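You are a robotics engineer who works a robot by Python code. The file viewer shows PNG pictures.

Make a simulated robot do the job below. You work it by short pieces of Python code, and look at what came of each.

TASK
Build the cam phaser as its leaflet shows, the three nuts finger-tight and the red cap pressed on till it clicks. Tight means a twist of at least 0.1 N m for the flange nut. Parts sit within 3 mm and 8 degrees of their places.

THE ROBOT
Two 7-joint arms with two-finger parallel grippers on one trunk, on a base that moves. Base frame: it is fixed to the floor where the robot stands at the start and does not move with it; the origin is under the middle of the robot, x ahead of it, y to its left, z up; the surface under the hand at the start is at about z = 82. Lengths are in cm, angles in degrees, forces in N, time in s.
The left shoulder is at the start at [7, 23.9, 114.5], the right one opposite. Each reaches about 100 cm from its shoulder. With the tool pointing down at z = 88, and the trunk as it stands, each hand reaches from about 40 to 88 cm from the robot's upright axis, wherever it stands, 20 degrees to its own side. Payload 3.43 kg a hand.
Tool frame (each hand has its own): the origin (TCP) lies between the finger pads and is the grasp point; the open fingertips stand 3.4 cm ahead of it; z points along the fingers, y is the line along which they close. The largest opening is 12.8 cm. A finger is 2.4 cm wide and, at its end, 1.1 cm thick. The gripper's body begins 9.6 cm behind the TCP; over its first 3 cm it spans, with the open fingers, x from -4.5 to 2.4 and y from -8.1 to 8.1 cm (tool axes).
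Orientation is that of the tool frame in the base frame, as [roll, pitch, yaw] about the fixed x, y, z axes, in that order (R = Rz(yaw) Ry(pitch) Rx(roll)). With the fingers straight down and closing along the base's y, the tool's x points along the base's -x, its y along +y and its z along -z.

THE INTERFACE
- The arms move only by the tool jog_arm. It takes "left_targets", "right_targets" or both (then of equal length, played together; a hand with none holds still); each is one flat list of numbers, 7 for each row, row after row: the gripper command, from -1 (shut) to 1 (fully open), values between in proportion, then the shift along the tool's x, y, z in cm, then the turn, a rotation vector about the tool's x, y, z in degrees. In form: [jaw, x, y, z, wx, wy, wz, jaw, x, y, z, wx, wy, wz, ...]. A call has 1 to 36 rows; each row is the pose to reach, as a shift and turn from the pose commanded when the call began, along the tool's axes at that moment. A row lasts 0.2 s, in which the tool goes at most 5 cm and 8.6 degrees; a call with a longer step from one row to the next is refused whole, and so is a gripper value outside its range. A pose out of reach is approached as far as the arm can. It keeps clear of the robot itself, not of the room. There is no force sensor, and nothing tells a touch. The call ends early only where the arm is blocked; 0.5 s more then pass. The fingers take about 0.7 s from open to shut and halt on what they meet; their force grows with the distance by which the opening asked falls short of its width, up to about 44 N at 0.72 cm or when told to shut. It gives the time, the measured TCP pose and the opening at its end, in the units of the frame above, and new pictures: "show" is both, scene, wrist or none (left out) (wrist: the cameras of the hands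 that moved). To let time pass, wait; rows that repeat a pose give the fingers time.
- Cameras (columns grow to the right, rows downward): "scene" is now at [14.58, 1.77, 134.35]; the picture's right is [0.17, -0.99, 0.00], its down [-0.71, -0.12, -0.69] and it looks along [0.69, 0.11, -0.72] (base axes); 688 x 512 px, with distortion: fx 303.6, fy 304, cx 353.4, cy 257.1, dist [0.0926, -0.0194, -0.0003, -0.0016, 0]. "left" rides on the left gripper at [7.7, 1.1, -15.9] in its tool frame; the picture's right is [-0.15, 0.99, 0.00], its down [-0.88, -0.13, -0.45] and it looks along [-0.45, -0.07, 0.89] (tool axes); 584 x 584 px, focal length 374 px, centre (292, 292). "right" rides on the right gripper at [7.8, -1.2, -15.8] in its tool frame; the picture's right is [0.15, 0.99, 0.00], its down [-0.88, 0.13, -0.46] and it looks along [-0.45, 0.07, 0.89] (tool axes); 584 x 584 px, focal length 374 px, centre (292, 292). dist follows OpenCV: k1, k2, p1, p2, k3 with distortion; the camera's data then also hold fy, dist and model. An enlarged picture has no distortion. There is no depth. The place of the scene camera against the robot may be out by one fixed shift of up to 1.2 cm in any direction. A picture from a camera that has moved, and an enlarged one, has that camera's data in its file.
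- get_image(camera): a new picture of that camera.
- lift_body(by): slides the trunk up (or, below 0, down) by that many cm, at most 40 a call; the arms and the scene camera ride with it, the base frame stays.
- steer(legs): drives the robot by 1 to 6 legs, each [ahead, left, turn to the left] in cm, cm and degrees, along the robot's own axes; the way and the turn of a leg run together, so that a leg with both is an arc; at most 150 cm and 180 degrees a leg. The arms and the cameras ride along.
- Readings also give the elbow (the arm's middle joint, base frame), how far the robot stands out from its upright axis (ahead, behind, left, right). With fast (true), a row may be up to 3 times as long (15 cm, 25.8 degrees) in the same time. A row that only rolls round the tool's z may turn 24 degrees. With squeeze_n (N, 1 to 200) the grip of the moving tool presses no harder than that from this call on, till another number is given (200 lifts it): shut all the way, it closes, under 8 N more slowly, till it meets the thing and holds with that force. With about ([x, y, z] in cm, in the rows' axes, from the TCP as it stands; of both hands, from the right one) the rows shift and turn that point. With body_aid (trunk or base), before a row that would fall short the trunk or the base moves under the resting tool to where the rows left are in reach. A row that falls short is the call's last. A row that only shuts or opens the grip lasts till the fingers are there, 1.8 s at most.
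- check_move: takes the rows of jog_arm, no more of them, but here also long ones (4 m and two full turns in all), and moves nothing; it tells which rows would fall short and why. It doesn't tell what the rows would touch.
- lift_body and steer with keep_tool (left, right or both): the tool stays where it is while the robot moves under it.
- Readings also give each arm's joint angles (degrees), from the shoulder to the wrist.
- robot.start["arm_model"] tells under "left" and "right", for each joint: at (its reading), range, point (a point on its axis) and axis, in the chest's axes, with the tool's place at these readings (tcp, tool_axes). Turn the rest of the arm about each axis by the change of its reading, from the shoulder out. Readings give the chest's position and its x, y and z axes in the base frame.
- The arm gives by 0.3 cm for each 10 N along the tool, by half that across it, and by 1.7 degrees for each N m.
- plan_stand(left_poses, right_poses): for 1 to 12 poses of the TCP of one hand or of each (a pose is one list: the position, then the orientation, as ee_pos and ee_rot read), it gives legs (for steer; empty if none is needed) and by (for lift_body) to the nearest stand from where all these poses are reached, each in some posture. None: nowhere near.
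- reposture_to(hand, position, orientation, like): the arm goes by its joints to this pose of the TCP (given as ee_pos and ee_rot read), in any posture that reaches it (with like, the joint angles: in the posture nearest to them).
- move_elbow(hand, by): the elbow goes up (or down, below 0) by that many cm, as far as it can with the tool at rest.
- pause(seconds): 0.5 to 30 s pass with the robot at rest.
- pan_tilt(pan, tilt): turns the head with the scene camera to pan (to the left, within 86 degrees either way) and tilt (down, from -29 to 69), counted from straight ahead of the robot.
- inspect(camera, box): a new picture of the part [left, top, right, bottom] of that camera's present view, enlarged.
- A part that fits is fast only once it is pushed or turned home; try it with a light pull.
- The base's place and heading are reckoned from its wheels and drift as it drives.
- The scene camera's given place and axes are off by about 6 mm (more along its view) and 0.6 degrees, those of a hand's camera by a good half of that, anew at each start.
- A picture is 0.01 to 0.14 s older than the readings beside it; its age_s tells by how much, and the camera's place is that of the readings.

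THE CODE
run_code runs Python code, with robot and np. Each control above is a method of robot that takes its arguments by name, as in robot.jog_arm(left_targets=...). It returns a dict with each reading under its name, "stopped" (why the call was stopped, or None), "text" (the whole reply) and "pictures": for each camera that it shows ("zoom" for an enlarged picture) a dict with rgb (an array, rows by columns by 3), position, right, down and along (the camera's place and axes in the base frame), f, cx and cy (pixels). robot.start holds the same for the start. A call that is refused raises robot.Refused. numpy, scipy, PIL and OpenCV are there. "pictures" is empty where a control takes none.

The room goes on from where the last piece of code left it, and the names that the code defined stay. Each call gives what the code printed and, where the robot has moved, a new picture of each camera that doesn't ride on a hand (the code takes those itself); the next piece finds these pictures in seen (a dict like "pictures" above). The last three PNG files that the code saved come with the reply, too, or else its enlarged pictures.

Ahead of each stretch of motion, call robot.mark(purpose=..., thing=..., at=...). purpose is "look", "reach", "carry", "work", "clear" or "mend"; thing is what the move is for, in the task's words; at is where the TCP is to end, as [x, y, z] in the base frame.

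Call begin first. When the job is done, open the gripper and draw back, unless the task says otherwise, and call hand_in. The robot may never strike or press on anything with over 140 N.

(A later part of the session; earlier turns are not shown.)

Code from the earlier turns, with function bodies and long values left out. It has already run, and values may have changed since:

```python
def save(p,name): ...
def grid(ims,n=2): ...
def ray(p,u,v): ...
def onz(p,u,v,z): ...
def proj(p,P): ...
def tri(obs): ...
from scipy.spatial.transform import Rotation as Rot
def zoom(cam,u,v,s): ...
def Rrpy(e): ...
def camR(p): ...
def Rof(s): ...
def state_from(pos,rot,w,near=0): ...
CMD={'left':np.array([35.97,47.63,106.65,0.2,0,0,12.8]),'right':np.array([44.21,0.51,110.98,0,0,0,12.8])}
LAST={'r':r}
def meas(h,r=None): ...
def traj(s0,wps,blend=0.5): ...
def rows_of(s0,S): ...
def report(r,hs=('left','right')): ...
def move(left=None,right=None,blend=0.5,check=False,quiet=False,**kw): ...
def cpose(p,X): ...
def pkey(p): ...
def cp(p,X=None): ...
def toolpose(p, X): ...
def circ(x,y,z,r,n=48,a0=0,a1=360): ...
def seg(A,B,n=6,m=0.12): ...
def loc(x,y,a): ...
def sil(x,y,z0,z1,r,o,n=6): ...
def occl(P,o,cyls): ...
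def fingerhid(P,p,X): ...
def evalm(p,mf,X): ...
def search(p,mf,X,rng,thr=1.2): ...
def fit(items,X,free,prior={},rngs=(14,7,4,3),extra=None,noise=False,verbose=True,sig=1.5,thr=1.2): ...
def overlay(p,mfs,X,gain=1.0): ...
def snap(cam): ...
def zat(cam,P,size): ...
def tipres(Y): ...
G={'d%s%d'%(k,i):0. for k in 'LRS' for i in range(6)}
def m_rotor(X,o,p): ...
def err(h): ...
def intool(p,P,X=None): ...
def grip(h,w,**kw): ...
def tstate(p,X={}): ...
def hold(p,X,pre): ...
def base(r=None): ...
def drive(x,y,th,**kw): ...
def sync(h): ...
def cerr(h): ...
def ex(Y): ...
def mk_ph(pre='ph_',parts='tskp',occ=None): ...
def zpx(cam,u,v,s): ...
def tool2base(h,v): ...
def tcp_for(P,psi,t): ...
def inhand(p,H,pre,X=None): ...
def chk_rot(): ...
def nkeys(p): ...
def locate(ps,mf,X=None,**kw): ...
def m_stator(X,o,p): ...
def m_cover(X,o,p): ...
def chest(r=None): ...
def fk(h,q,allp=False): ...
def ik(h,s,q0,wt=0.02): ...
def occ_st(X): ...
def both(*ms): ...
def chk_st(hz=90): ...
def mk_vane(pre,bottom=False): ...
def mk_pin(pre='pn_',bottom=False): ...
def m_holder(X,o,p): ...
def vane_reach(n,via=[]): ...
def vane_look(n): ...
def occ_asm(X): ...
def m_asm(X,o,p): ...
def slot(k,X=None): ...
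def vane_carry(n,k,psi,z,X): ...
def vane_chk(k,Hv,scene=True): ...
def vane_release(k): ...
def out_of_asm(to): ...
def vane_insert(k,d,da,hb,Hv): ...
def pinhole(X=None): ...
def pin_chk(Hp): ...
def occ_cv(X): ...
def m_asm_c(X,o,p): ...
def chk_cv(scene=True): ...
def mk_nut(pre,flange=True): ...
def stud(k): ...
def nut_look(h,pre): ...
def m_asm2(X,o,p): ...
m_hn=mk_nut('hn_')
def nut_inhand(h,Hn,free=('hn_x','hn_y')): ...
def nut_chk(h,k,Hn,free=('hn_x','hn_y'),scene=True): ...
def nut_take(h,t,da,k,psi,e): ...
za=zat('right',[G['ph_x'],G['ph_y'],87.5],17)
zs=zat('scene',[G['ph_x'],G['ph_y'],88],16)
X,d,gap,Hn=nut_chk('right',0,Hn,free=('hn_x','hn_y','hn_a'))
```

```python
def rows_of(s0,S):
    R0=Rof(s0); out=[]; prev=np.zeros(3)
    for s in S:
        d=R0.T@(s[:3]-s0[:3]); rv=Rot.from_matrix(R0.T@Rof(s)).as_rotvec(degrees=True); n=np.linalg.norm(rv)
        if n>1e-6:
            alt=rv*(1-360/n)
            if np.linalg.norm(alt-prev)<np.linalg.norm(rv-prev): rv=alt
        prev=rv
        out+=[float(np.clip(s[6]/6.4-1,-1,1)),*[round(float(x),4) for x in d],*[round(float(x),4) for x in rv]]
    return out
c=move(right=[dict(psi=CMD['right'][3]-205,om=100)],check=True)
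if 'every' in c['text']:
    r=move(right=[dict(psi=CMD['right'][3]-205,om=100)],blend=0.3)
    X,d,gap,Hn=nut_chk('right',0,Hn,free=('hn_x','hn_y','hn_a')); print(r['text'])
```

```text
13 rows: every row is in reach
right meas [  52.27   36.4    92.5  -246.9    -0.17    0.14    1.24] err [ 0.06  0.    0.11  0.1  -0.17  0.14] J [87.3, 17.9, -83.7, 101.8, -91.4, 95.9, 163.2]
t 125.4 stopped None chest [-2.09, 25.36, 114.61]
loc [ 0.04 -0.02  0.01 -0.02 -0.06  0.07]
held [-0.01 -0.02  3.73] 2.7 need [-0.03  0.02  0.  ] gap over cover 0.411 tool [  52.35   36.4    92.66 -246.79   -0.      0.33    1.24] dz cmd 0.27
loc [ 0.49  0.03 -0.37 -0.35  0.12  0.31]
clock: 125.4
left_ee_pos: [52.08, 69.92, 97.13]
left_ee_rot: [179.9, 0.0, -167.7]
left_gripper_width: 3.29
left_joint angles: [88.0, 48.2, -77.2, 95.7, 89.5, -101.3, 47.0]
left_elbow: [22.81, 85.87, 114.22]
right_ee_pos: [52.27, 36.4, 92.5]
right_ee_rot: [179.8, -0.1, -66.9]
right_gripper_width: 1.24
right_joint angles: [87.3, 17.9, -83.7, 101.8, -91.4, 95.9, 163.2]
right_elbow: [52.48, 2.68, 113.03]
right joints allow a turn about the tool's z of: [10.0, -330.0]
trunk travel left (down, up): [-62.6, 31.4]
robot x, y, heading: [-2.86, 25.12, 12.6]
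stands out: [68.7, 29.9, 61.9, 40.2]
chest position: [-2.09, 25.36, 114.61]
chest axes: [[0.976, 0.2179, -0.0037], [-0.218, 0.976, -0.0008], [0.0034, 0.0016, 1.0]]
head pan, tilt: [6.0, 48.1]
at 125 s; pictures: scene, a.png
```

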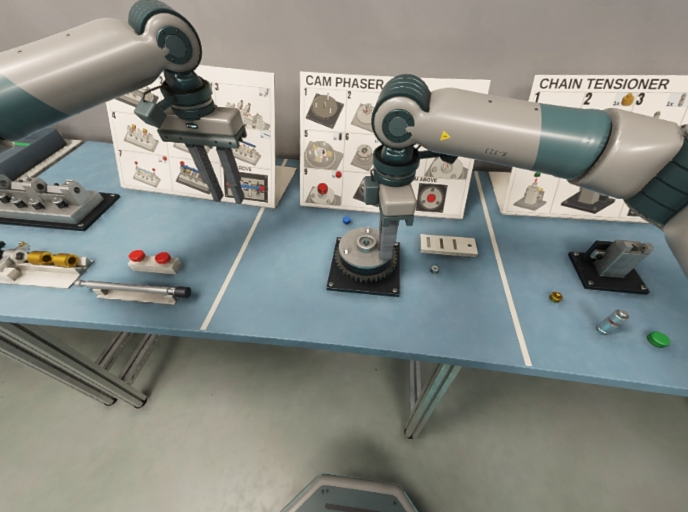

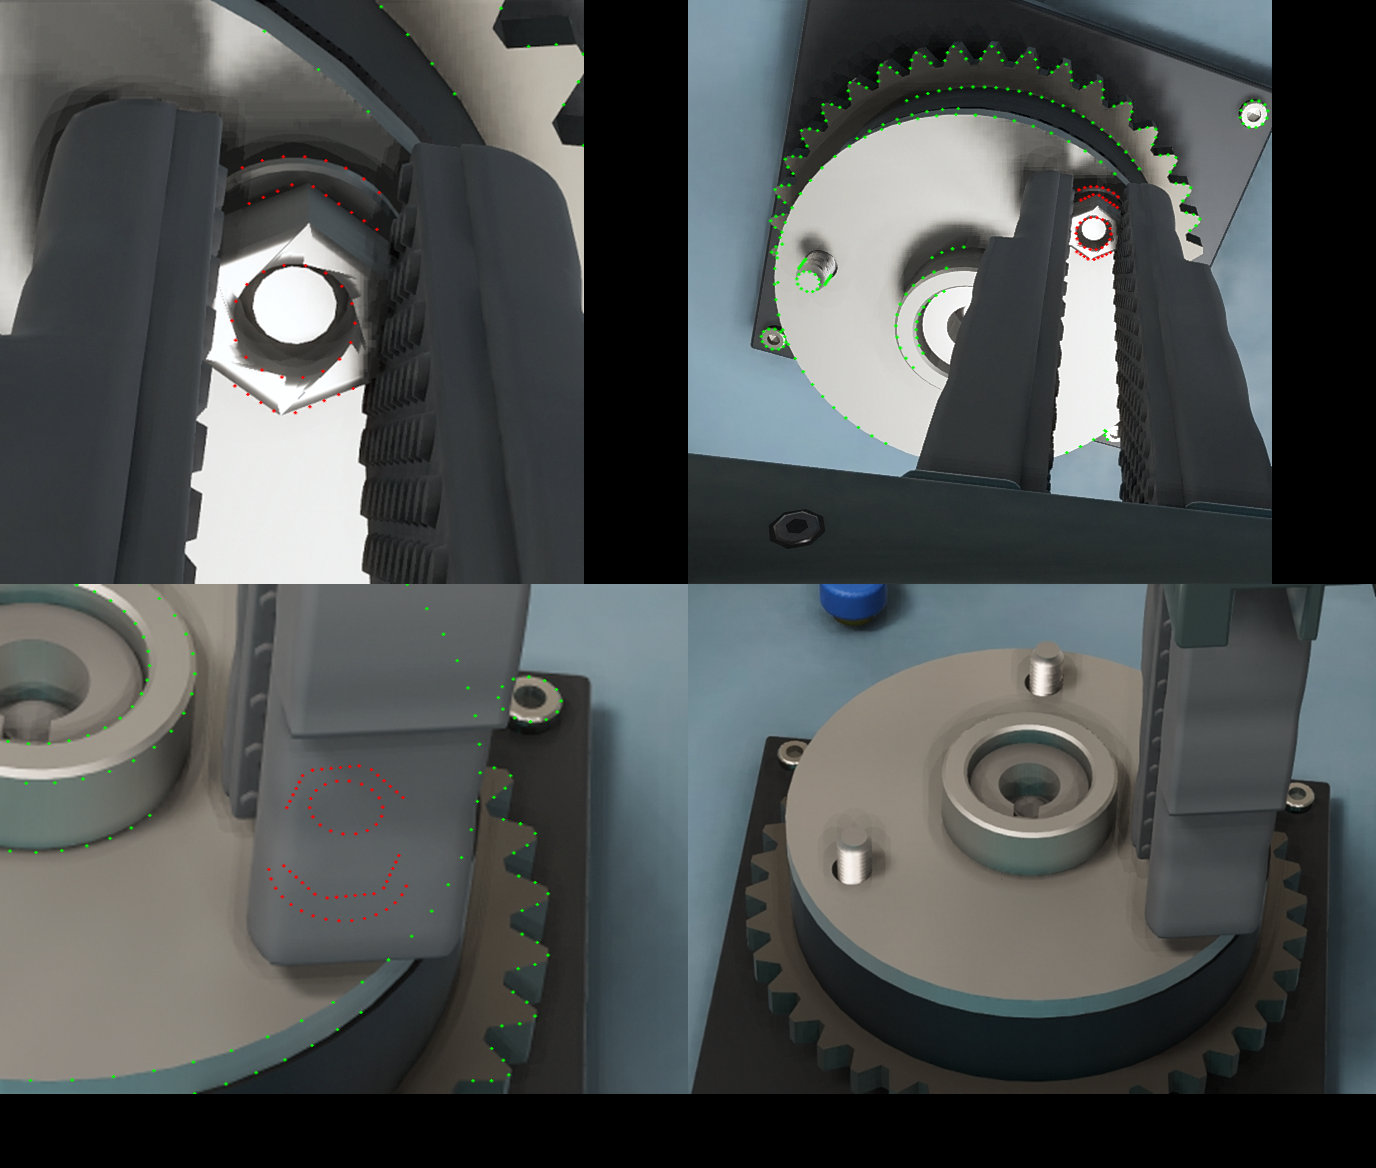

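```python
def play(h,S,**kw):
    S=np.array(S); assert len(S)<=36,len(S)
    r=robot.jog_arm(**{h+'_targets':rows_of(CMD[h],S)},**kw); CMD[h]=S[-1].copy(); LAST['r']=r
    if r['stopped'] or 'short' in r['text']: print('!!!',r['text'])
    return r
def rollrows(s,dpsi,mx=23):
    n=1
    while True:
        w=np.minimum(1,np.minimum(np.arange(n)+1,n-np.arange(n))/2.0); st=w/w.sum()*abs(dpsi)
        if st.max()<=mx: break
        n+=1
    out=[]
    for a in np.cumsum(st): q=s.copy(); q[3]+=np.sign(dpsi)*a; out.append(q)
    return out
def nut_on(h,k,gap,a,show=True):
    # measures a nut that sits on stud k while the fingers are open
    s=stud(k); zv=zat(h,[s[0],s[1],G['cv_z']+1.2+gap],4.2); za=zat(h,[G['ph_x'],G['ph_y'],87.5],17)
    X=dict(G); X.update(hn_x=s[0],hn_y=s[1],hn_z=G['cv_z']+G['cv_h']+gap,hn_a=a,hn_on=1)
    X=locate([za],m_asm2,X,rngs=(12,6,4,3))
    X=fit([(zv,m_hn)],X,['hn_x','hn_y','hn_z','hn_a'],{'hn_x':(s[0],0.01),'hn_y':(s[1],0.01),'hn_z':(X['hn_z'],0.06)},rngs=(14,8,4,3),verbose=False)
    t=intool(zv,[s[0],s[1],X['hn_z']],X); ts=tstate(zv,X); da=(X['hn_a']-ts[3]+30)%60-30; g=X['hn_z']-G['cv_z']-G['cv_h']
    print('open: nut in tool',t,'da %.1f gap %.3f'%(da,g),'err',(ts-CMD[h])[:6])
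    if show: save(grid([overlay(zv,[m_hn,m_asm2],X,1.2),zat('scene',s,5.5)['rgb']]),'b.png')
    return t,da,g
def rewind(h,k,gap,back,zerr):
    s=CMD[h].copy(); S=[]; zt=G['cv_z']+G['cv_h']+3.4-zerr
    s[2]=zt+gap+0.36; s[6]=1.75; S+=[s.copy(),s.copy()]
    for f in(.55,1): q=s.copy(); q[2]=s[2]+(zt+1.65-s[2])*f; S.append(q)
    S+=rollrows(S[-1],back); top=S[-1]
    for f in(.4,.8,1): q=top.copy(); q[2]=top[2]+(s[2]-top[2])*f; S.append(q)
    r=play(h,S); report(r,[h])
rewind('right',0,gap,300,0.04)
t,da,g=nut_on('right',0,gap,CMD['right'][3])
```

```text
right meas [52.21 36.5  92.53 53.1  -0.04  0.28  1.71] err [-0.    0.1  -0.12  0.1  -0.04  0.28] J [87.4, 17.9, -84.2, 101.8, -91.4, 95.3, -136.6]
t 130.2 stopped None chest [-2.14, 25.38, 114.83]
loc [ 0.05 -0.06 -0.01 -0.04  0.01 -0.03]
open: nut in tool [ 0.04 -0.04  3.78] da -0.3 gap 0.318 err [ 0.11  0.1  -0.03  0.05  0.11  0.27]
at 130 s; pictures: scene, b.png
```

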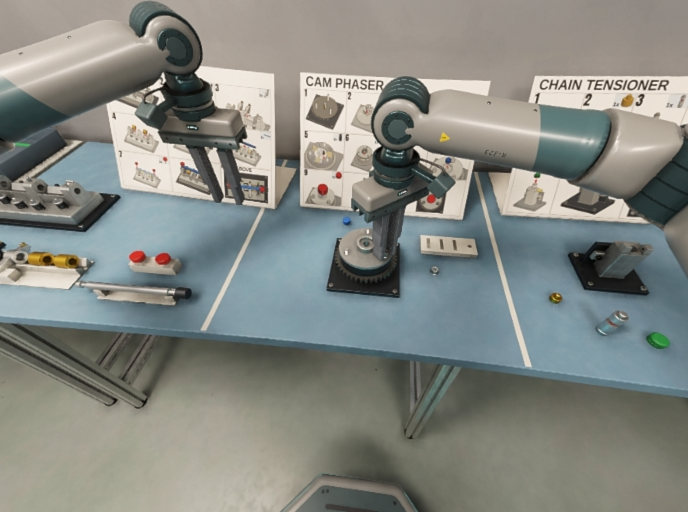

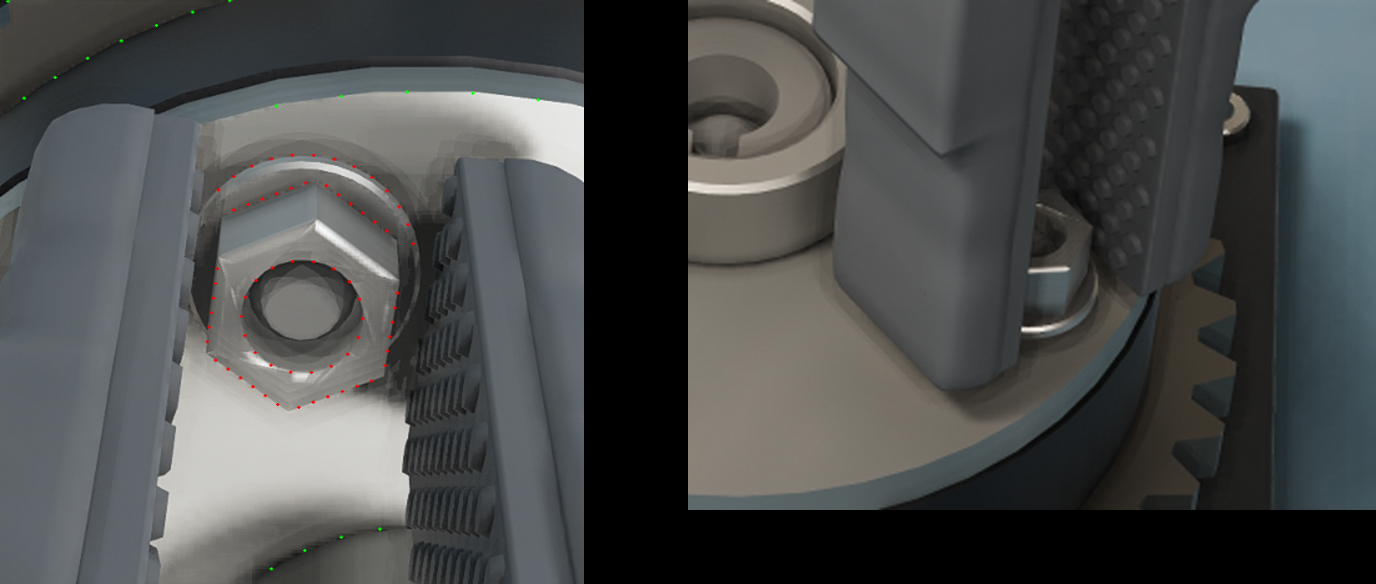

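```python
def stroke(h,k,t,da,dpsi,mx=21):
    s=CMD[h].copy(); c=np.array([t[0],t[1],0.])
    if np.linalg.norm(c)>0.07: s[:3]+=tool2base(h,c)*0.8
    if abs(da)>2: s[3]+=da
    s[6]=0; S=[s.copy() for i in range(4)]+rollrows(s,-dpsi,mx)
    r=play(h,S,squeeze_n=25); report(r,[h])
    return nut_chk(h,k,dict(t=np.array([0,0,t[2]]),a=0.),free=('hn_x','hn_y','hn_a'),scene=False)
X,d,gap,Hn=stroke('right',0,t,da,300)
```

```text
right meas [  52.17   36.51   92.48 -247.2     0.03    0.45    1.24] err [-0.04  0.11 -0.17 -0.2   0.03  0.45] J [85.2, 17.6, -81.3, 101.7, -92.8, 98.0, 163.4]
t 135.0 stopped None chest [-2.07, 25.47, 114.72]
loc [ 0.02  0.11 -0.14 -0.01 -0.05  0.12]
held [ 0.08 -0.01  3.78] 1.9 need [-0.02  0.01  0.  ] gap over cover 0.266 tool [  52.32   36.5    92.57 -246.98   -0.02    0.53    1.24] dz cmd -0.08
at 135 s; pictures: scene, a.png
```

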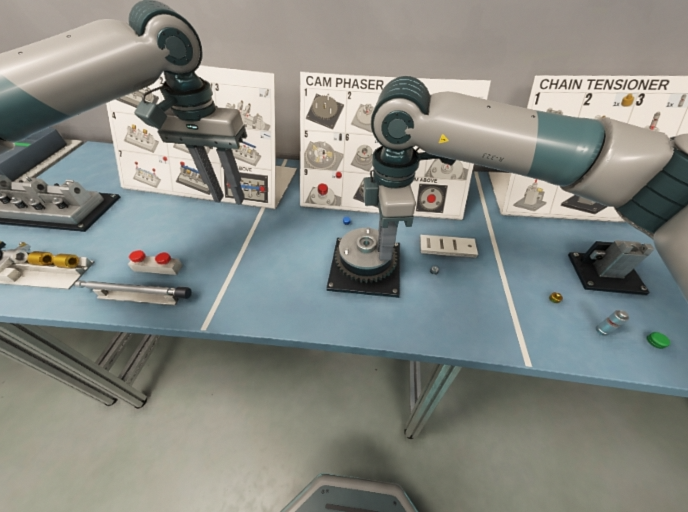

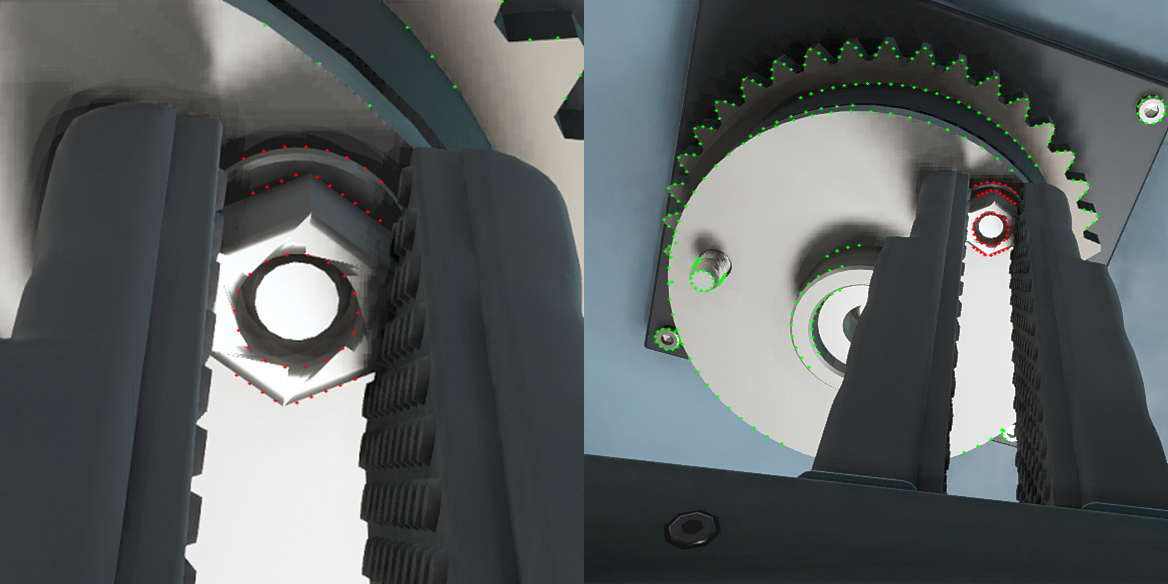

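```python
def m_nutstud(X,o,p):
    C,cy=m_hn(X,o,p); C.append(circ(X['hn_x'],X['hn_y'],G['ph_z']+G['P_hs'],G['P_rst'],24)); return C,cy
def nut_gap(h,k,gap,a=None,fn='b.png'):
    s=stud(k); zv=zat(h,[s[0],s[1],G['cv_z']+1.2+gap],3.2); za=zat(h,[G['ph_x'],G['ph_y'],87.5],17)
    X=dict(G); X.update(hn_x=s[0],hn_y=s[1],hn_z=G['cv_z']+G['cv_h']+gap,hn_a=CMD[h][3] if a is None else a,hn_on=1)
    X=locate([za],m_asm2,X,rngs=(12,6,4,3)); ts=tstate(zv,X)
    X=fit([(zv,m_nutstud)],X,['hn_x','hn_y','hn_z','hn_a'],{'hn_x':(s[0],0.04),'hn_y':(s[1],0.04),'hn_z':(X['hn_z'],0.1)},rngs=(12,7,4,3),verbose=False)
    t=intool(zv,[X['hn_x'],X['hn_y'],X['hn_z']],X); da=(X['hn_a']-ts[3]+30)%60-30; g=X['hn_z']-G['cv_z']-G['cv_h']
    print('nut in tool',t,'da %.1f gap %.3f'%(da,g),'heading %.1f'%(X['hn_a']%60),'off',np.array([X['hn_x'],X['hn_y']])-s[:2],'err',(ts-CMD[h])[:6])
    save(grid([overlay(zv,m_nutstud,X,1.2),zat('scene',s,5.5)['rgb']]),fn)
    return t,da,g
rewind('right',0,0.24,300,0.0)
t,da,g=nut_gap('right',0,0.23)
```

```text
right meas [52.35 36.54 92.5  53.   -0.18  0.26  1.75] err [ 0.14  0.14 -0.02 -0.   -0.18  0.26] J [86.8, 17.6, -83.4, 101.5, -91.8, 96.2, -136.8]
t 139.8 stopped None chest [-2.04, 25.47, 114.72]
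loc [ 0.07 -0.03  0.08 -0.01 -0.02  0.03]
nut in tool [ 0.12 -0.02  3.81] da -0.2 gap 0.201 heading 52.8 off [-0.  0.] err [ 0.18  0.16  0.01  0.01 -0.03  0.29]
at 140 s; pictures: scene, b.png
```

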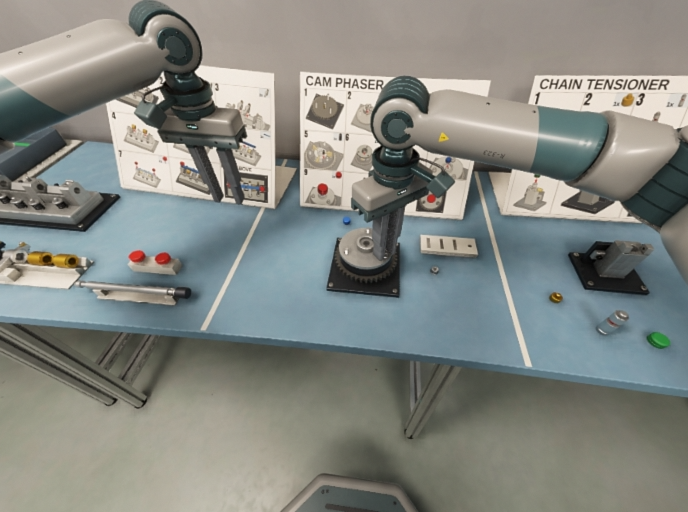

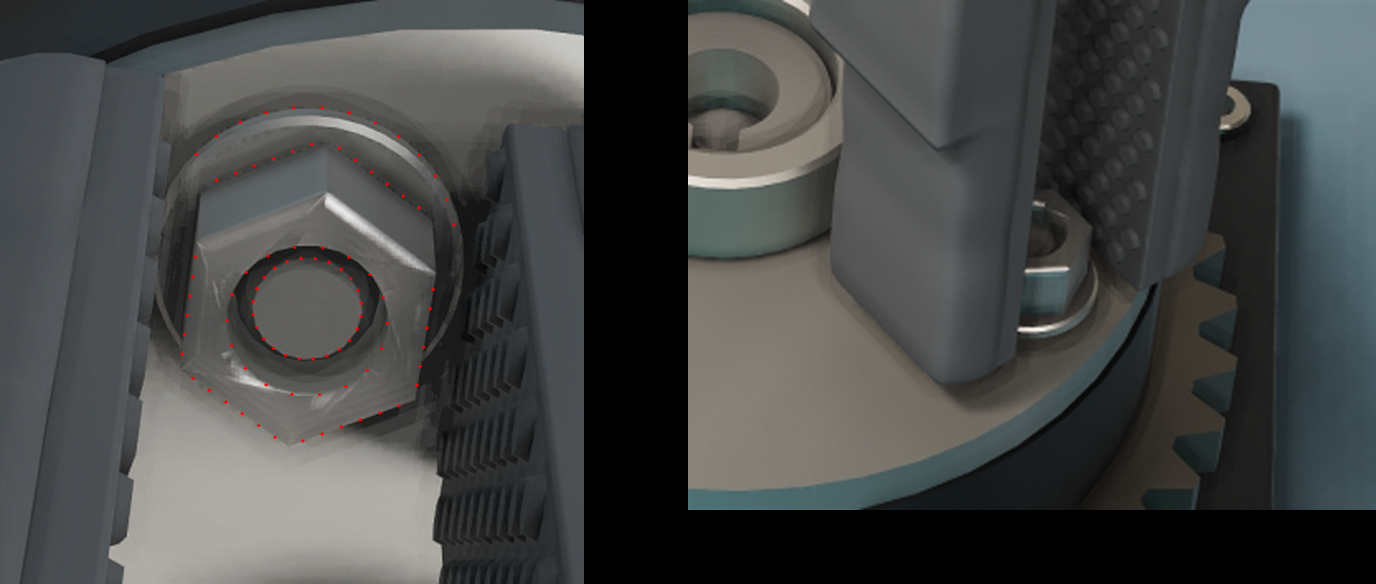

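```python
def stroke(h,k,t,da,dpsi,g,mx=21):
    s=CMD[h].copy(); c=np.array([t[0],t[1],0.])
    if np.linalg.norm(c)>0.07: s[:3]+=tool2base(h,c)*0.8
    if abs(da)>2: s[3]+=da
    s[6]=0; S=[s.copy() for i in range(4)]+rollrows(s,-dpsi,mx)
    r=play(h,S,squeeze_n=25); report(r,[h])
    return nut_gap(h,k,max(0,g-dpsi/360*0.125),fn='a.png')
t,da,g=stroke('right',0,t,da,300,g)
```

```text
right meas [  52.23   36.54   92.43 -247.      0.33    0.25    1.25] err [ 0.07  0.23 -0.09  0.    0.33  0.25] J [83.3, 17.5, -78.9, 102.3, -94.5, 99.7, 163.3]
t 144.3 stopped None chest [-2.21, 25.46, 114.75]
loc [ 0.1  -0.04  0.01 -0.   -0.04  0.08]
nut in tool [ 0.14 -0.    3.8 ] da 0.4 gap 0.096 heading 53.5 off [-0.    0.01] err [ 0.11  0.24 -0.1   0.1   0.45  0.25]
at 144 s; pictures: scene, a.png
```

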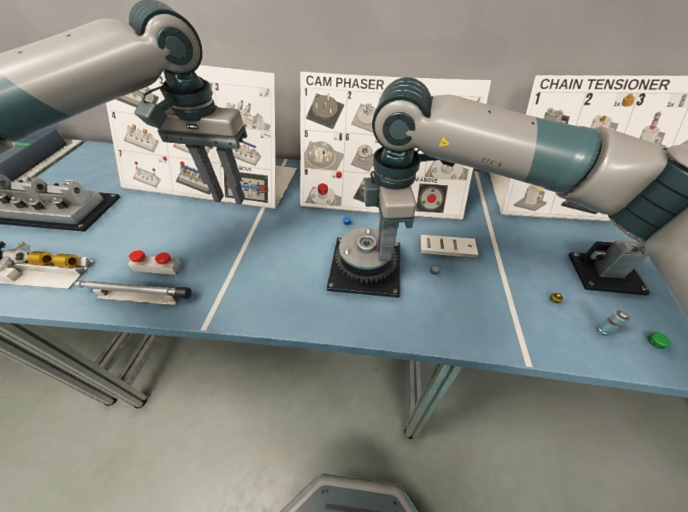

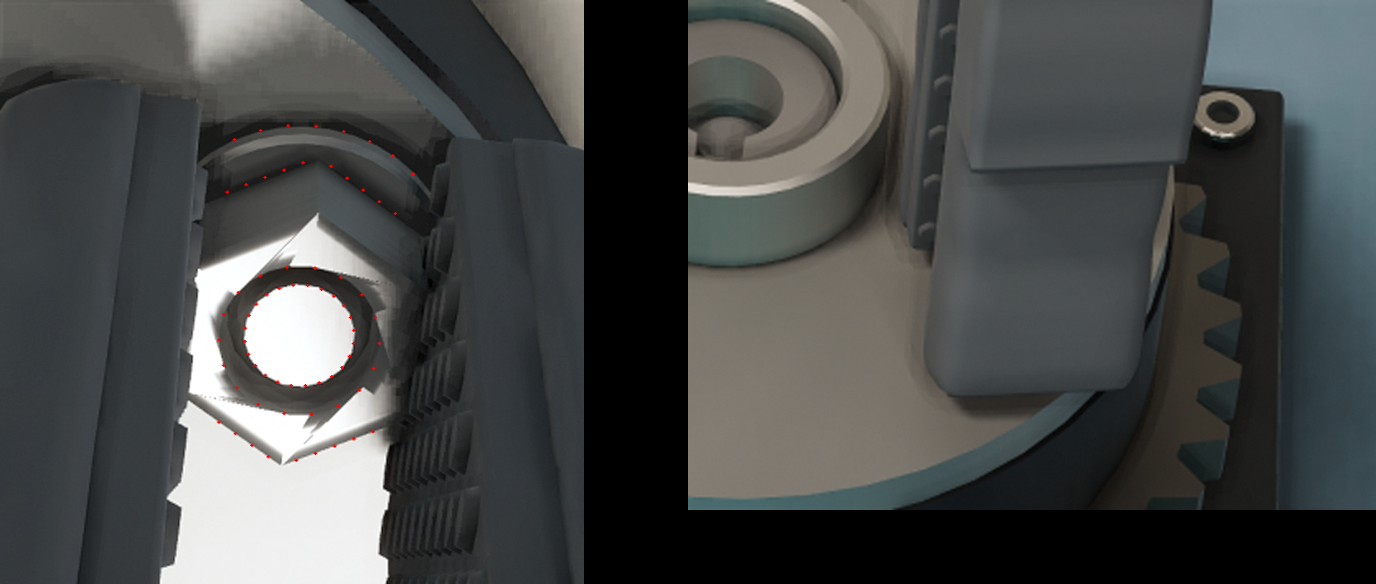

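```python
rewind('right',0,g,300,0.02)
t,da,g=nut_gap('right',0,g)
t,da,g=stroke('right',0,t,da,190,g)
```

```text
right meas [52.25 36.53 92.38 53.1   0.02  0.36  1.72] err [0.09 0.22 0.02 0.1  0.02 0.36] J [86.1, 17.8, -82.6, 102.0, -92.4, 96.7, -136.6]
t 149.0 stopped None chest [-2.08, 25.42, 114.74]
loc [ 0.13 -0.15  0.05 -0.03 -0.04  0.06]
nut in tool [ 0.01 -0.03  3.79] da -0.2 gap 0.098 heading 52.8 off [-0. -0.] err [ 0.14  0.14  0.05 -0.01  0.14  0.21]
right meas [  52.21   36.49   92.33 -136.9    -0.21   -0.06    1.22] err [ 0.05  0.18 -0.03  0.1  -0.21 -0.06] J [83.8, 17.4, -79.6, 102.1, -94.3, 99.6, 53.4]
t 152.8 stopped None chest [-2.15, 25.37, 114.74]
loc [ 0.06  0.06 -0.02  0.13 -0.06  0.14]
nut in tool [-0.01 -0.    3.82] da 0.1 gap 0.033 heading 43.3 off [-0.01  0.  ] err [ 0.15  0.16  0.02  0.21 -0.25  0.01]
at 153 s; pictures: scene, b.png, a.png
```

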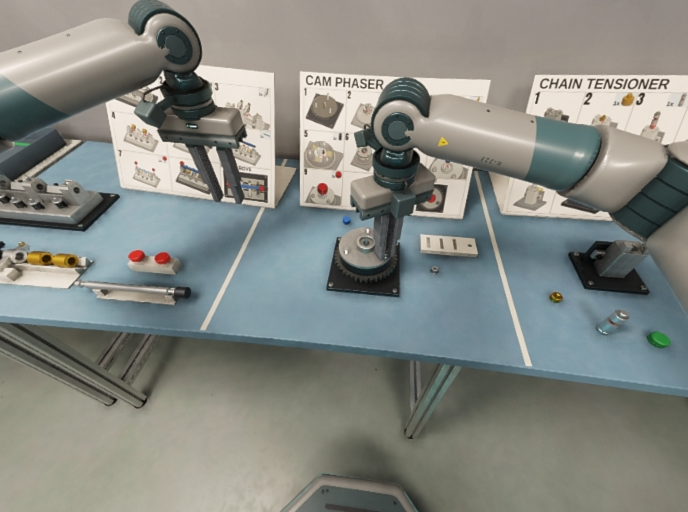

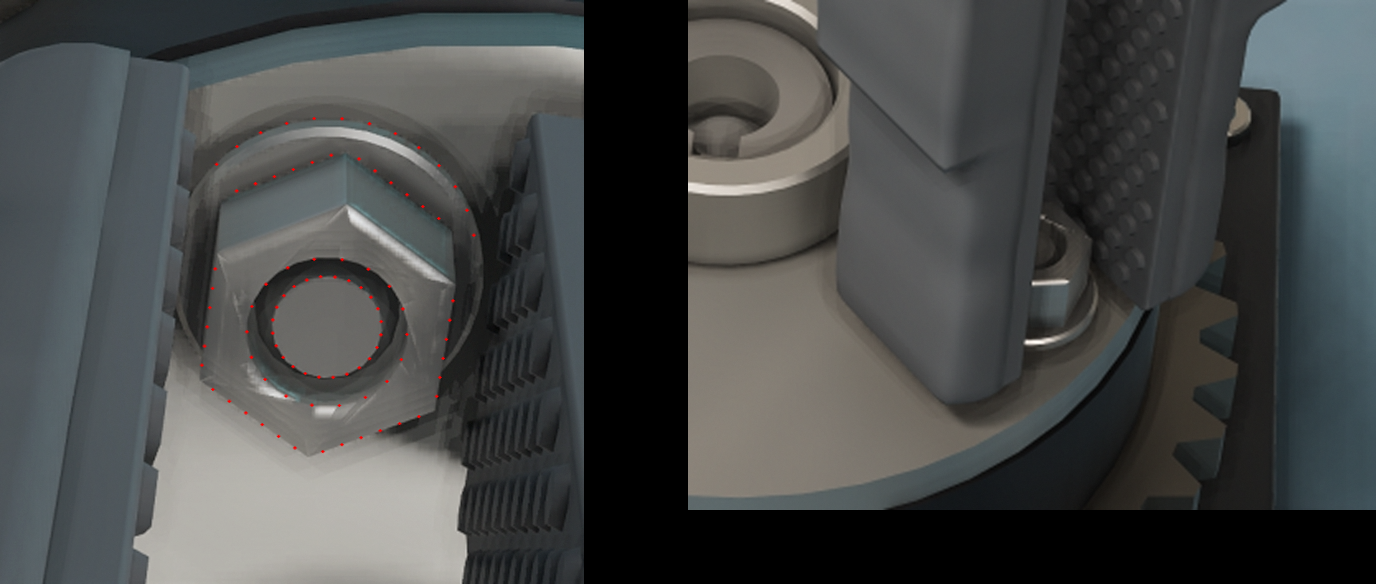

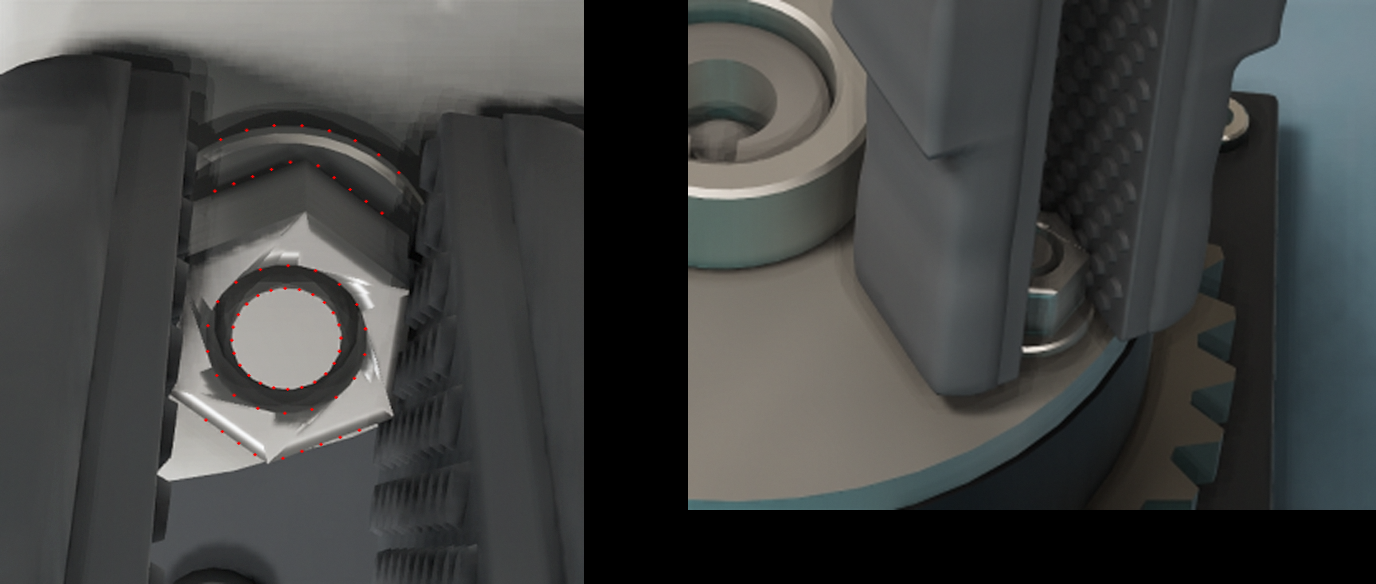

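```python
def nudge(h,k,dpsi,g):
    r=play(h,rollrows(CMD[h].copy(),-dpsi,12)); report(r,[h]); return nut_gap(h,k,max(0,g-dpsi/360*0.125),fn='a.png')
for i in range(3):
    t,da,g=nudge('right',0,37,g)
    if abs(da)>2.5 or LAST['r']['right_gripper_width']>1.3: break
```

```text
right meas [  52.13   36.44   92.22 -174.3    -0.01    0.1     1.22] err [-0.03  0.13 -0.14 -0.3  -0.01  0.1 ] J [84.5, 17.6, -80.2, 102.2, -93.6, 98.9, 90.7]
t 154.3 stopped None chest [-2.11, 25.37, 114.66]
loc [ 0.13 -0.09 -0.04  0.03 -0.03  0.12]
nut in tool [-0.01 -0.    3.82] da 0.1 gap 0.021 heading 6.0 off [-0.    0.01] err [ 0.17  0.14  0.   -0.11 -0.08  0.22]
right meas [  52.13   36.46   92.21 -211.2     0.      0.      1.22] err [-0.03  0.15 -0.15 -0.2   0.    0.  ] J [83.8, 17.5, -79.3, 102.2, -94.2, 99.7, 127.6]
t 155.8 stopped None chest [-2.11, 25.37, 114.66]
loc [-0.02  0.08  0.    0.1  -0.07  0.14]
nut in tool [-0.01 -0.    3.81] da 0.1 gap 0.006 heading 29.1 off [0.   0.01] err [ 0.17  0.13 -0.02 -0.02  0.04  0.2 ]
right meas [  52.14   36.47   92.2  -248.1     0.      0.      1.22] err [-0.02  0.16 -0.16 -0.1   0.    0.  ] J [83.0, 17.3, -78.3, 102.2, -94.8, 100.7, 164.4]
t 157.3 stopped None chest [-2.12, 25.37, 114.66]
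loc [-0.01 -0.12  0.03 -0.02 -0.08  0.1 ]
nut in tool [-0.  -0.   3.8] da -0.1 gap -0.007 heading 51.8 off [0.   0.01] err [ 0.16  0.12 -0.04 -0.06  0.15  0.08]
at 157 s; pictures: scene, a.png
```

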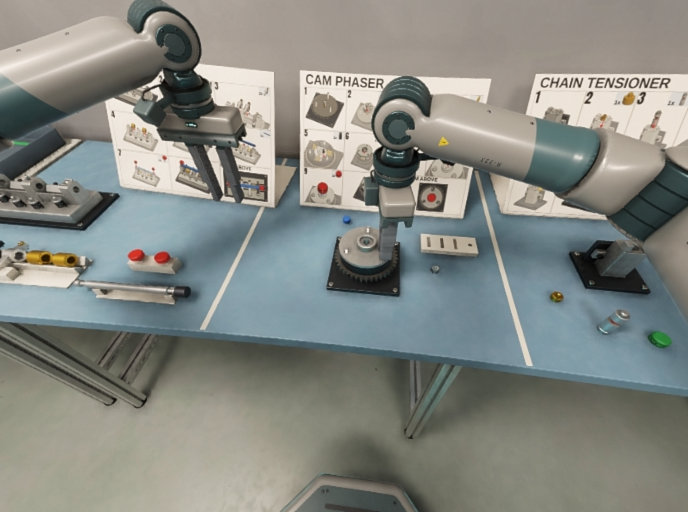

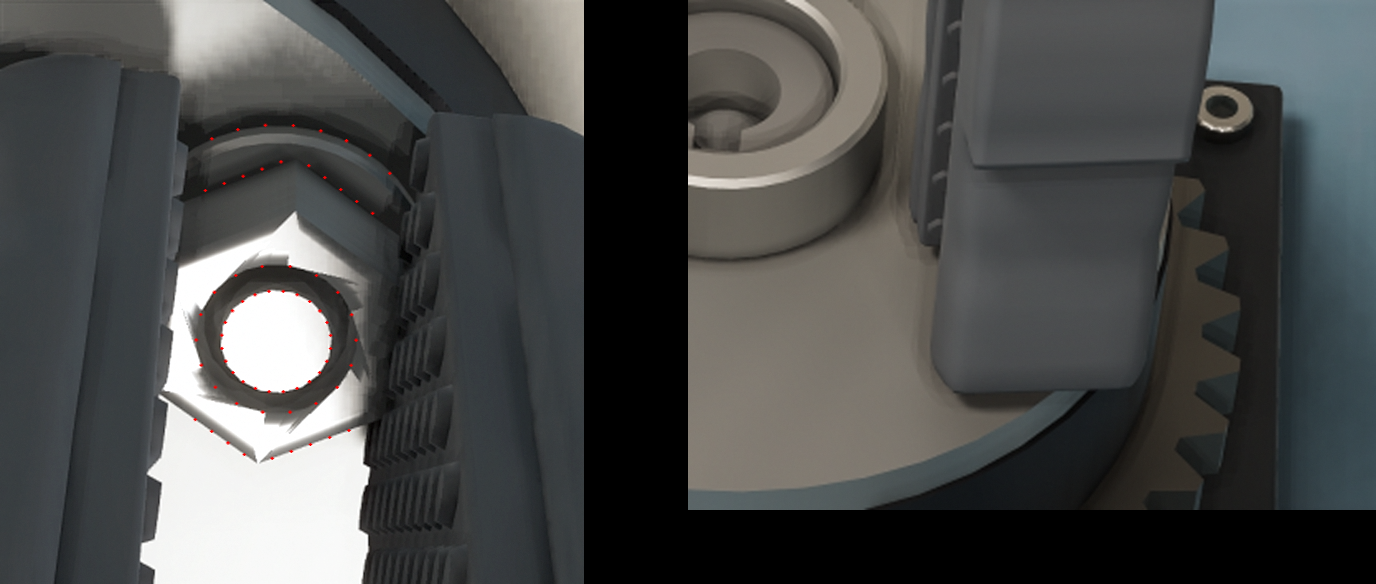

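```python
rewind('right',0,0.0,300,0.05)
t,da,g=nut_gap('right',0,0.0)
t,da,g=stroke('right',0,t,da,40,g,mx=12); tot=1226+40
for i in range(5):
    if abs(da)>2.5 or LAST['r']['right_gripper_width']>1.3: break
    t,da,g=nudge('right',0,35,g); tot+=35
print(tot)
```

```text
right meas [52.23 36.37 92.29 51.9  -0.1   0.2   1.73] err [ 0.07  0.06  0.06 -0.1  -0.1   0.2 ] J [87.0, 18.0, -83.9, 102.2, -91.8, 95.6, -135.5]
t 162.1 stopped None chest [-2.1, 25.41, 114.68]
loc [ 0.02 -0.07 -0.04 -0.03 -0.02  0.09]
nut in tool [-0.06 -0.04  3.72] da -0.4 gap -0.003 heading 51.6 off [-0. -0.] err [0.08 0.1  0.   0.04 0.1  0.17]
right meas [52.25 36.38 92.26 12.1  -0.1   0.49  1.51] err [ 0.03  0.05  0.03  0.1  -0.1   0.49] J [86.5, 17.8, -83.4, 101.8, -91.9, 96.1, -95.9]
t 164.7 stopped None chest [-2.12, 25.37, 114.68]
loc [ 0.08  0.02  0.   -0.1  -0.09  0.27]
nut in tool [-0.09  0.    3.68] da -0.1 gap -0.017 heading 12.4 off [-0.01  0.  ] err [ 0.01  0.1  -0.05  0.45 -0.05  0.25]
1266
at 165 s; pictures: scene, b.png, a.png
```

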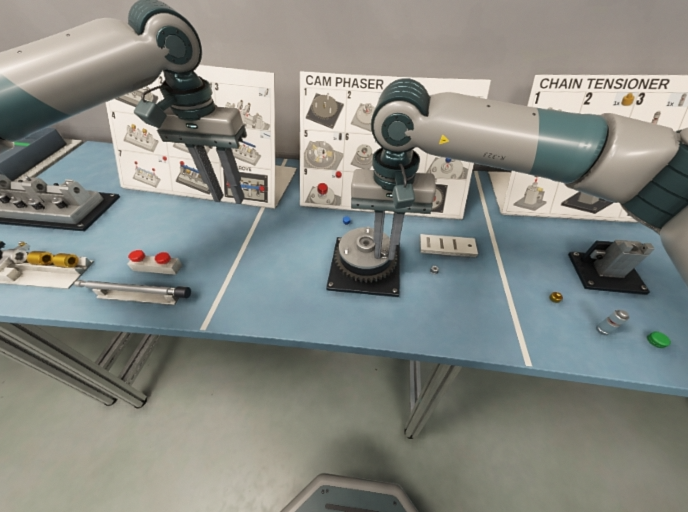

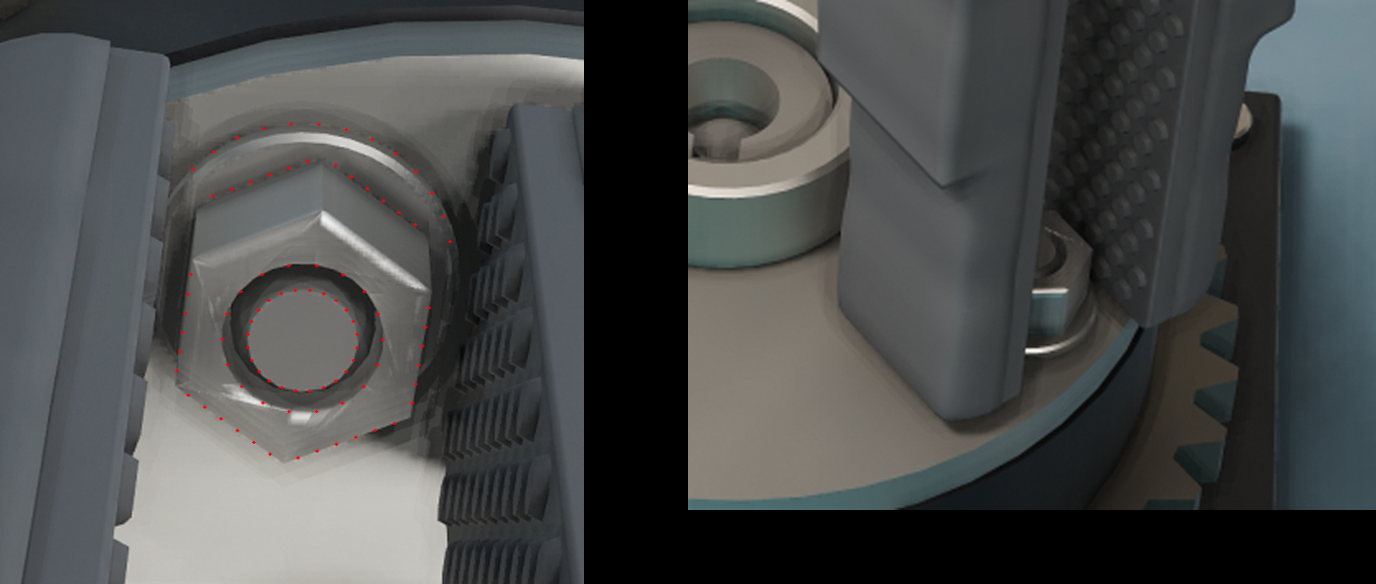

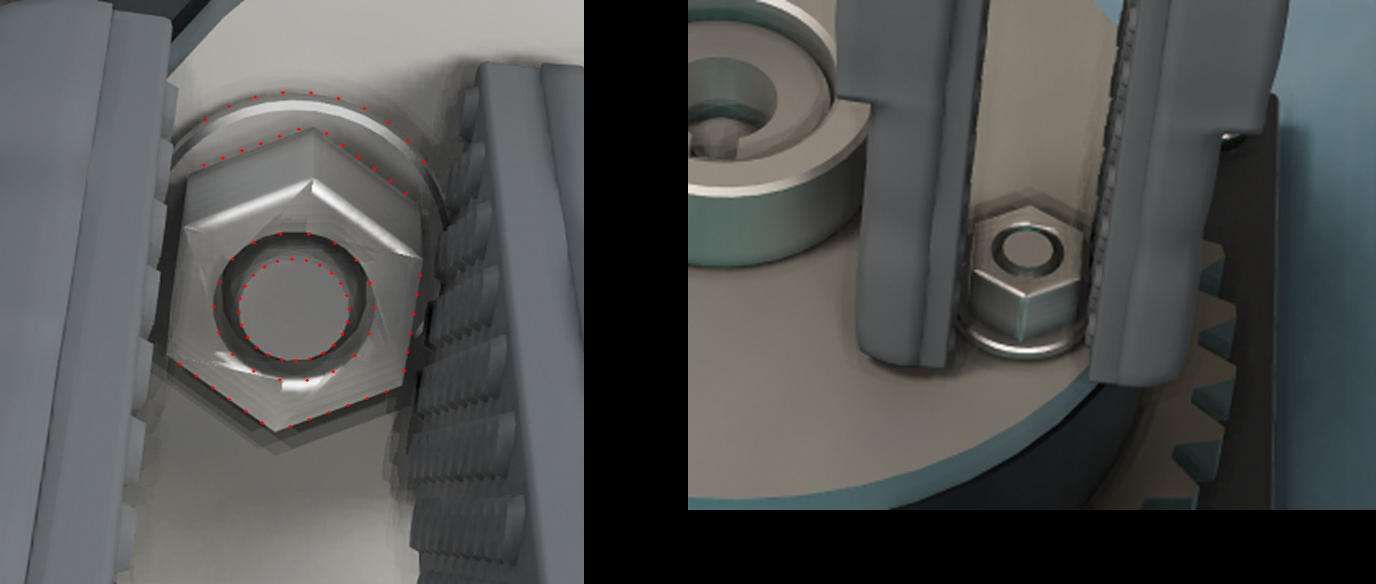

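```python
s=CMD['right'].copy(); S=[]
s[6]=1.85; S+=[s.copy(),s.copy()]; s[2]+=0.2; s[:3]+=tool2base('right',[-0.05,0,0]); S+=[s.copy(),s.copy()]; s[6]=0; S+=[s.copy() for i in range(4)]
r=play('right',S,squeeze_n=25); report(r,['right']); t,da,g=nut_gap('right',0,0.0)
if LAST['r']['right_gripper_width']<1.3:
    for i in range(5):
        t,da,g=nudge('right',0,30,g); tot+=30
        if abs(da)>2.5 or LAST['r']['right_gripper_width']>1.3: break
print(tot)
```

```text
right meas [52.3  36.38 92.28 12.1  -0.24  0.15  1.26] err [ 0.03  0.04 -0.15  0.1  -0.24  0.15] J [86.7, 17.7, -83.4, 101.7, -91.9, 96.3, -95.7]
t 166.7 stopped None chest [-2.1, 25.37, 114.68]
loc [ 0.01  0.03 -0.01  0.05  0.03 -0.07]
nut in tool [ 0.05 -0.    3.87] da -0.5 gap -0.017 heading 11.6 off [-0.01  0.  ] err [ 0.08  0.13 -0.06  0.05 -0.17  0.05]
right meas [ 52.27  36.23  92.43 -17.9    0.03   0.1    1.26] err [ 0.   -0.11 -0.    0.1   0.03  0.1 ] J [86.3, 18.0, -82.8, 102.1, -92.3, 96.5, -65.6]
t 168.1 stopped None chest [-2.09, 25.41, 114.68]
loc [-0.14  0.   -0.07 -0.02  0.12 -0.05]
nut in tool [ 0.04 -0.    3.88] da 0.5 gap -0.032 heading 42.5 off [-0.01  0.  ] err [ 0.08  0.09 -0.07  0.02  0.07  0.01]
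right meas [ 52.25  36.21  92.42 -48.    -0.06   0.22   1.26] err [-0.02 -0.13 -0.01  0.   -0.06  0.22] J [86.0, 17.8, -82.4, 101.9, -92.5, 97.1, -35.8]
t 169.5 stopped None chest [-2.1, 25.37, 114.68]
loc [-0.02 -0.06 -0.01  0.09  0.12  0.11]
nut in tool [0.04 0.   3.88] da -0.3 gap -0.039 heading 11.9 off [-0.  0.] err [ 0.08  0.09 -0.07  0.2  -0.21  0.14]
right meas [ 52.23  36.19  92.41 -78.    -0.18   0.37   1.26] err [-0.04 -0.15 -0.02 -0.   -0.18  0.37] J [85.6, 17.8, -81.8, 101.8, -92.6, 97.5, -5.8]
t 170.7 stopped None chest [-2.11, 25.37, 114.67]
loc [0.01 0.05 0.01 0.12 0.03 0.08]
nut in tool [0.04 0.   3.89] da 0.1 gap -0.047 heading 42.4 off [ 0. -0.] err [ 0.08  0.07 -0.07  0.24 -0.19  0.37]
right meas [  52.23   36.21   92.23 -107.9    -0.13    0.25    1.26] err [-0.04 -0.13 -0.2   0.1  -0.13  0.25] J [86.2, 17.8, -82.2, 101.9, -92.2, 97.2, 24.1]
t 172.0 stopped None chest [-2.16, 25.26, 114.35]
loc [ 0.1   0.02  0.05  0.17 -0.04  0.02]
nut in tool [0.04 0.   3.89] da 0.0 gap -0.059 heading 12.3 off [-0. -0.] err [ 0.05  0.07 -0.08  0.29 -0.15  0.26]
right meas [  52.19   36.24   92.22 -138.     -0.2     0.22    1.26] err [-0.08 -0.1  -0.21  0.   -0.2   0.22] J [85.8, 17.7, -81.7, 102.0, -92.5, 97.8, 54.5]
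t 173.3 stopped None chest [-2.13, 25.3, 114.34]
loc [ 0.05  0.    0.    0.19 -0.03  0.21]
nut in tool [ 0.04 -0.    3.89] da 3.7 gap -0.064 heading 45.7 off [-0.01 -0.  ] err [ 0.03  0.09 -0.08  0.04 -0.26  0.25]
1416
at 173 s; pictures: scene, b.png, a.png
```

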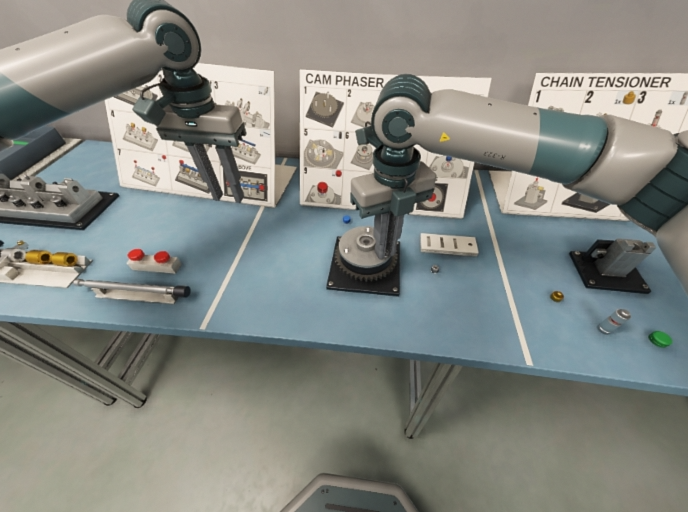

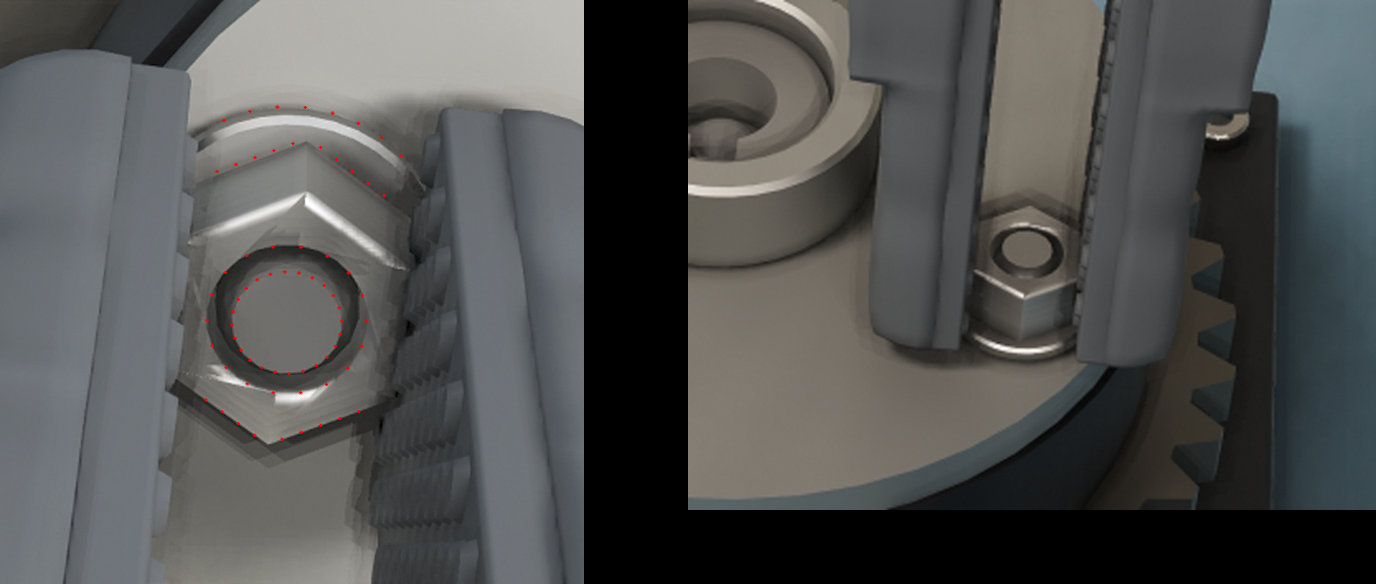

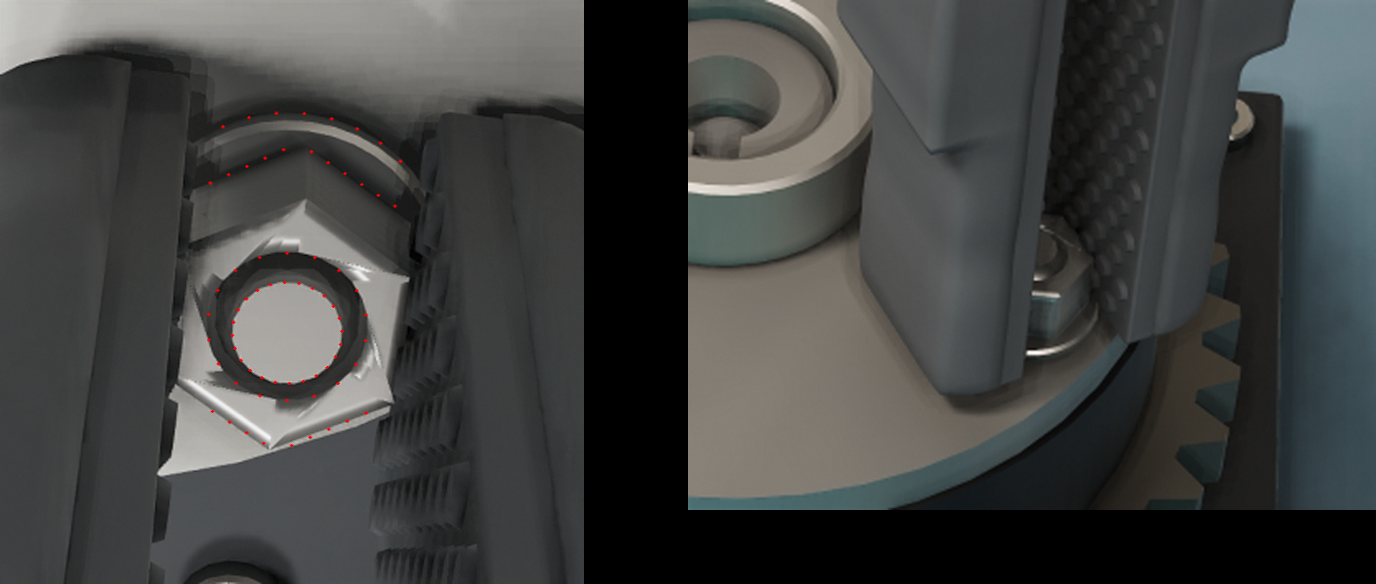

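```python
t,da,g=nudge('right',0,35,g); tot+=35
```

```text
right meas [  52.17   36.4    92.22 -172.9    -0.26    0.47    1.26] err [-0.1   0.06 -0.21  0.1  -0.26  0.47] J [85.3, 17.5, -81.0, 101.7, -92.6, 98.4, 89.1]
t 174.6 stopped None chest [-2.12, 25.27, 114.34]
loc [ 0.17  0.06 -0.04  0.13 -0.05  0.23]
nut in tool [0.03 0.   3.9 ] da 1.5 gap -0.082 heading 8.9 off [ 0. -0.] err [ 0.05  0.11 -0.09  0.37 -0.21  0.53]
at 175 s; pictures: scene, a.png
```

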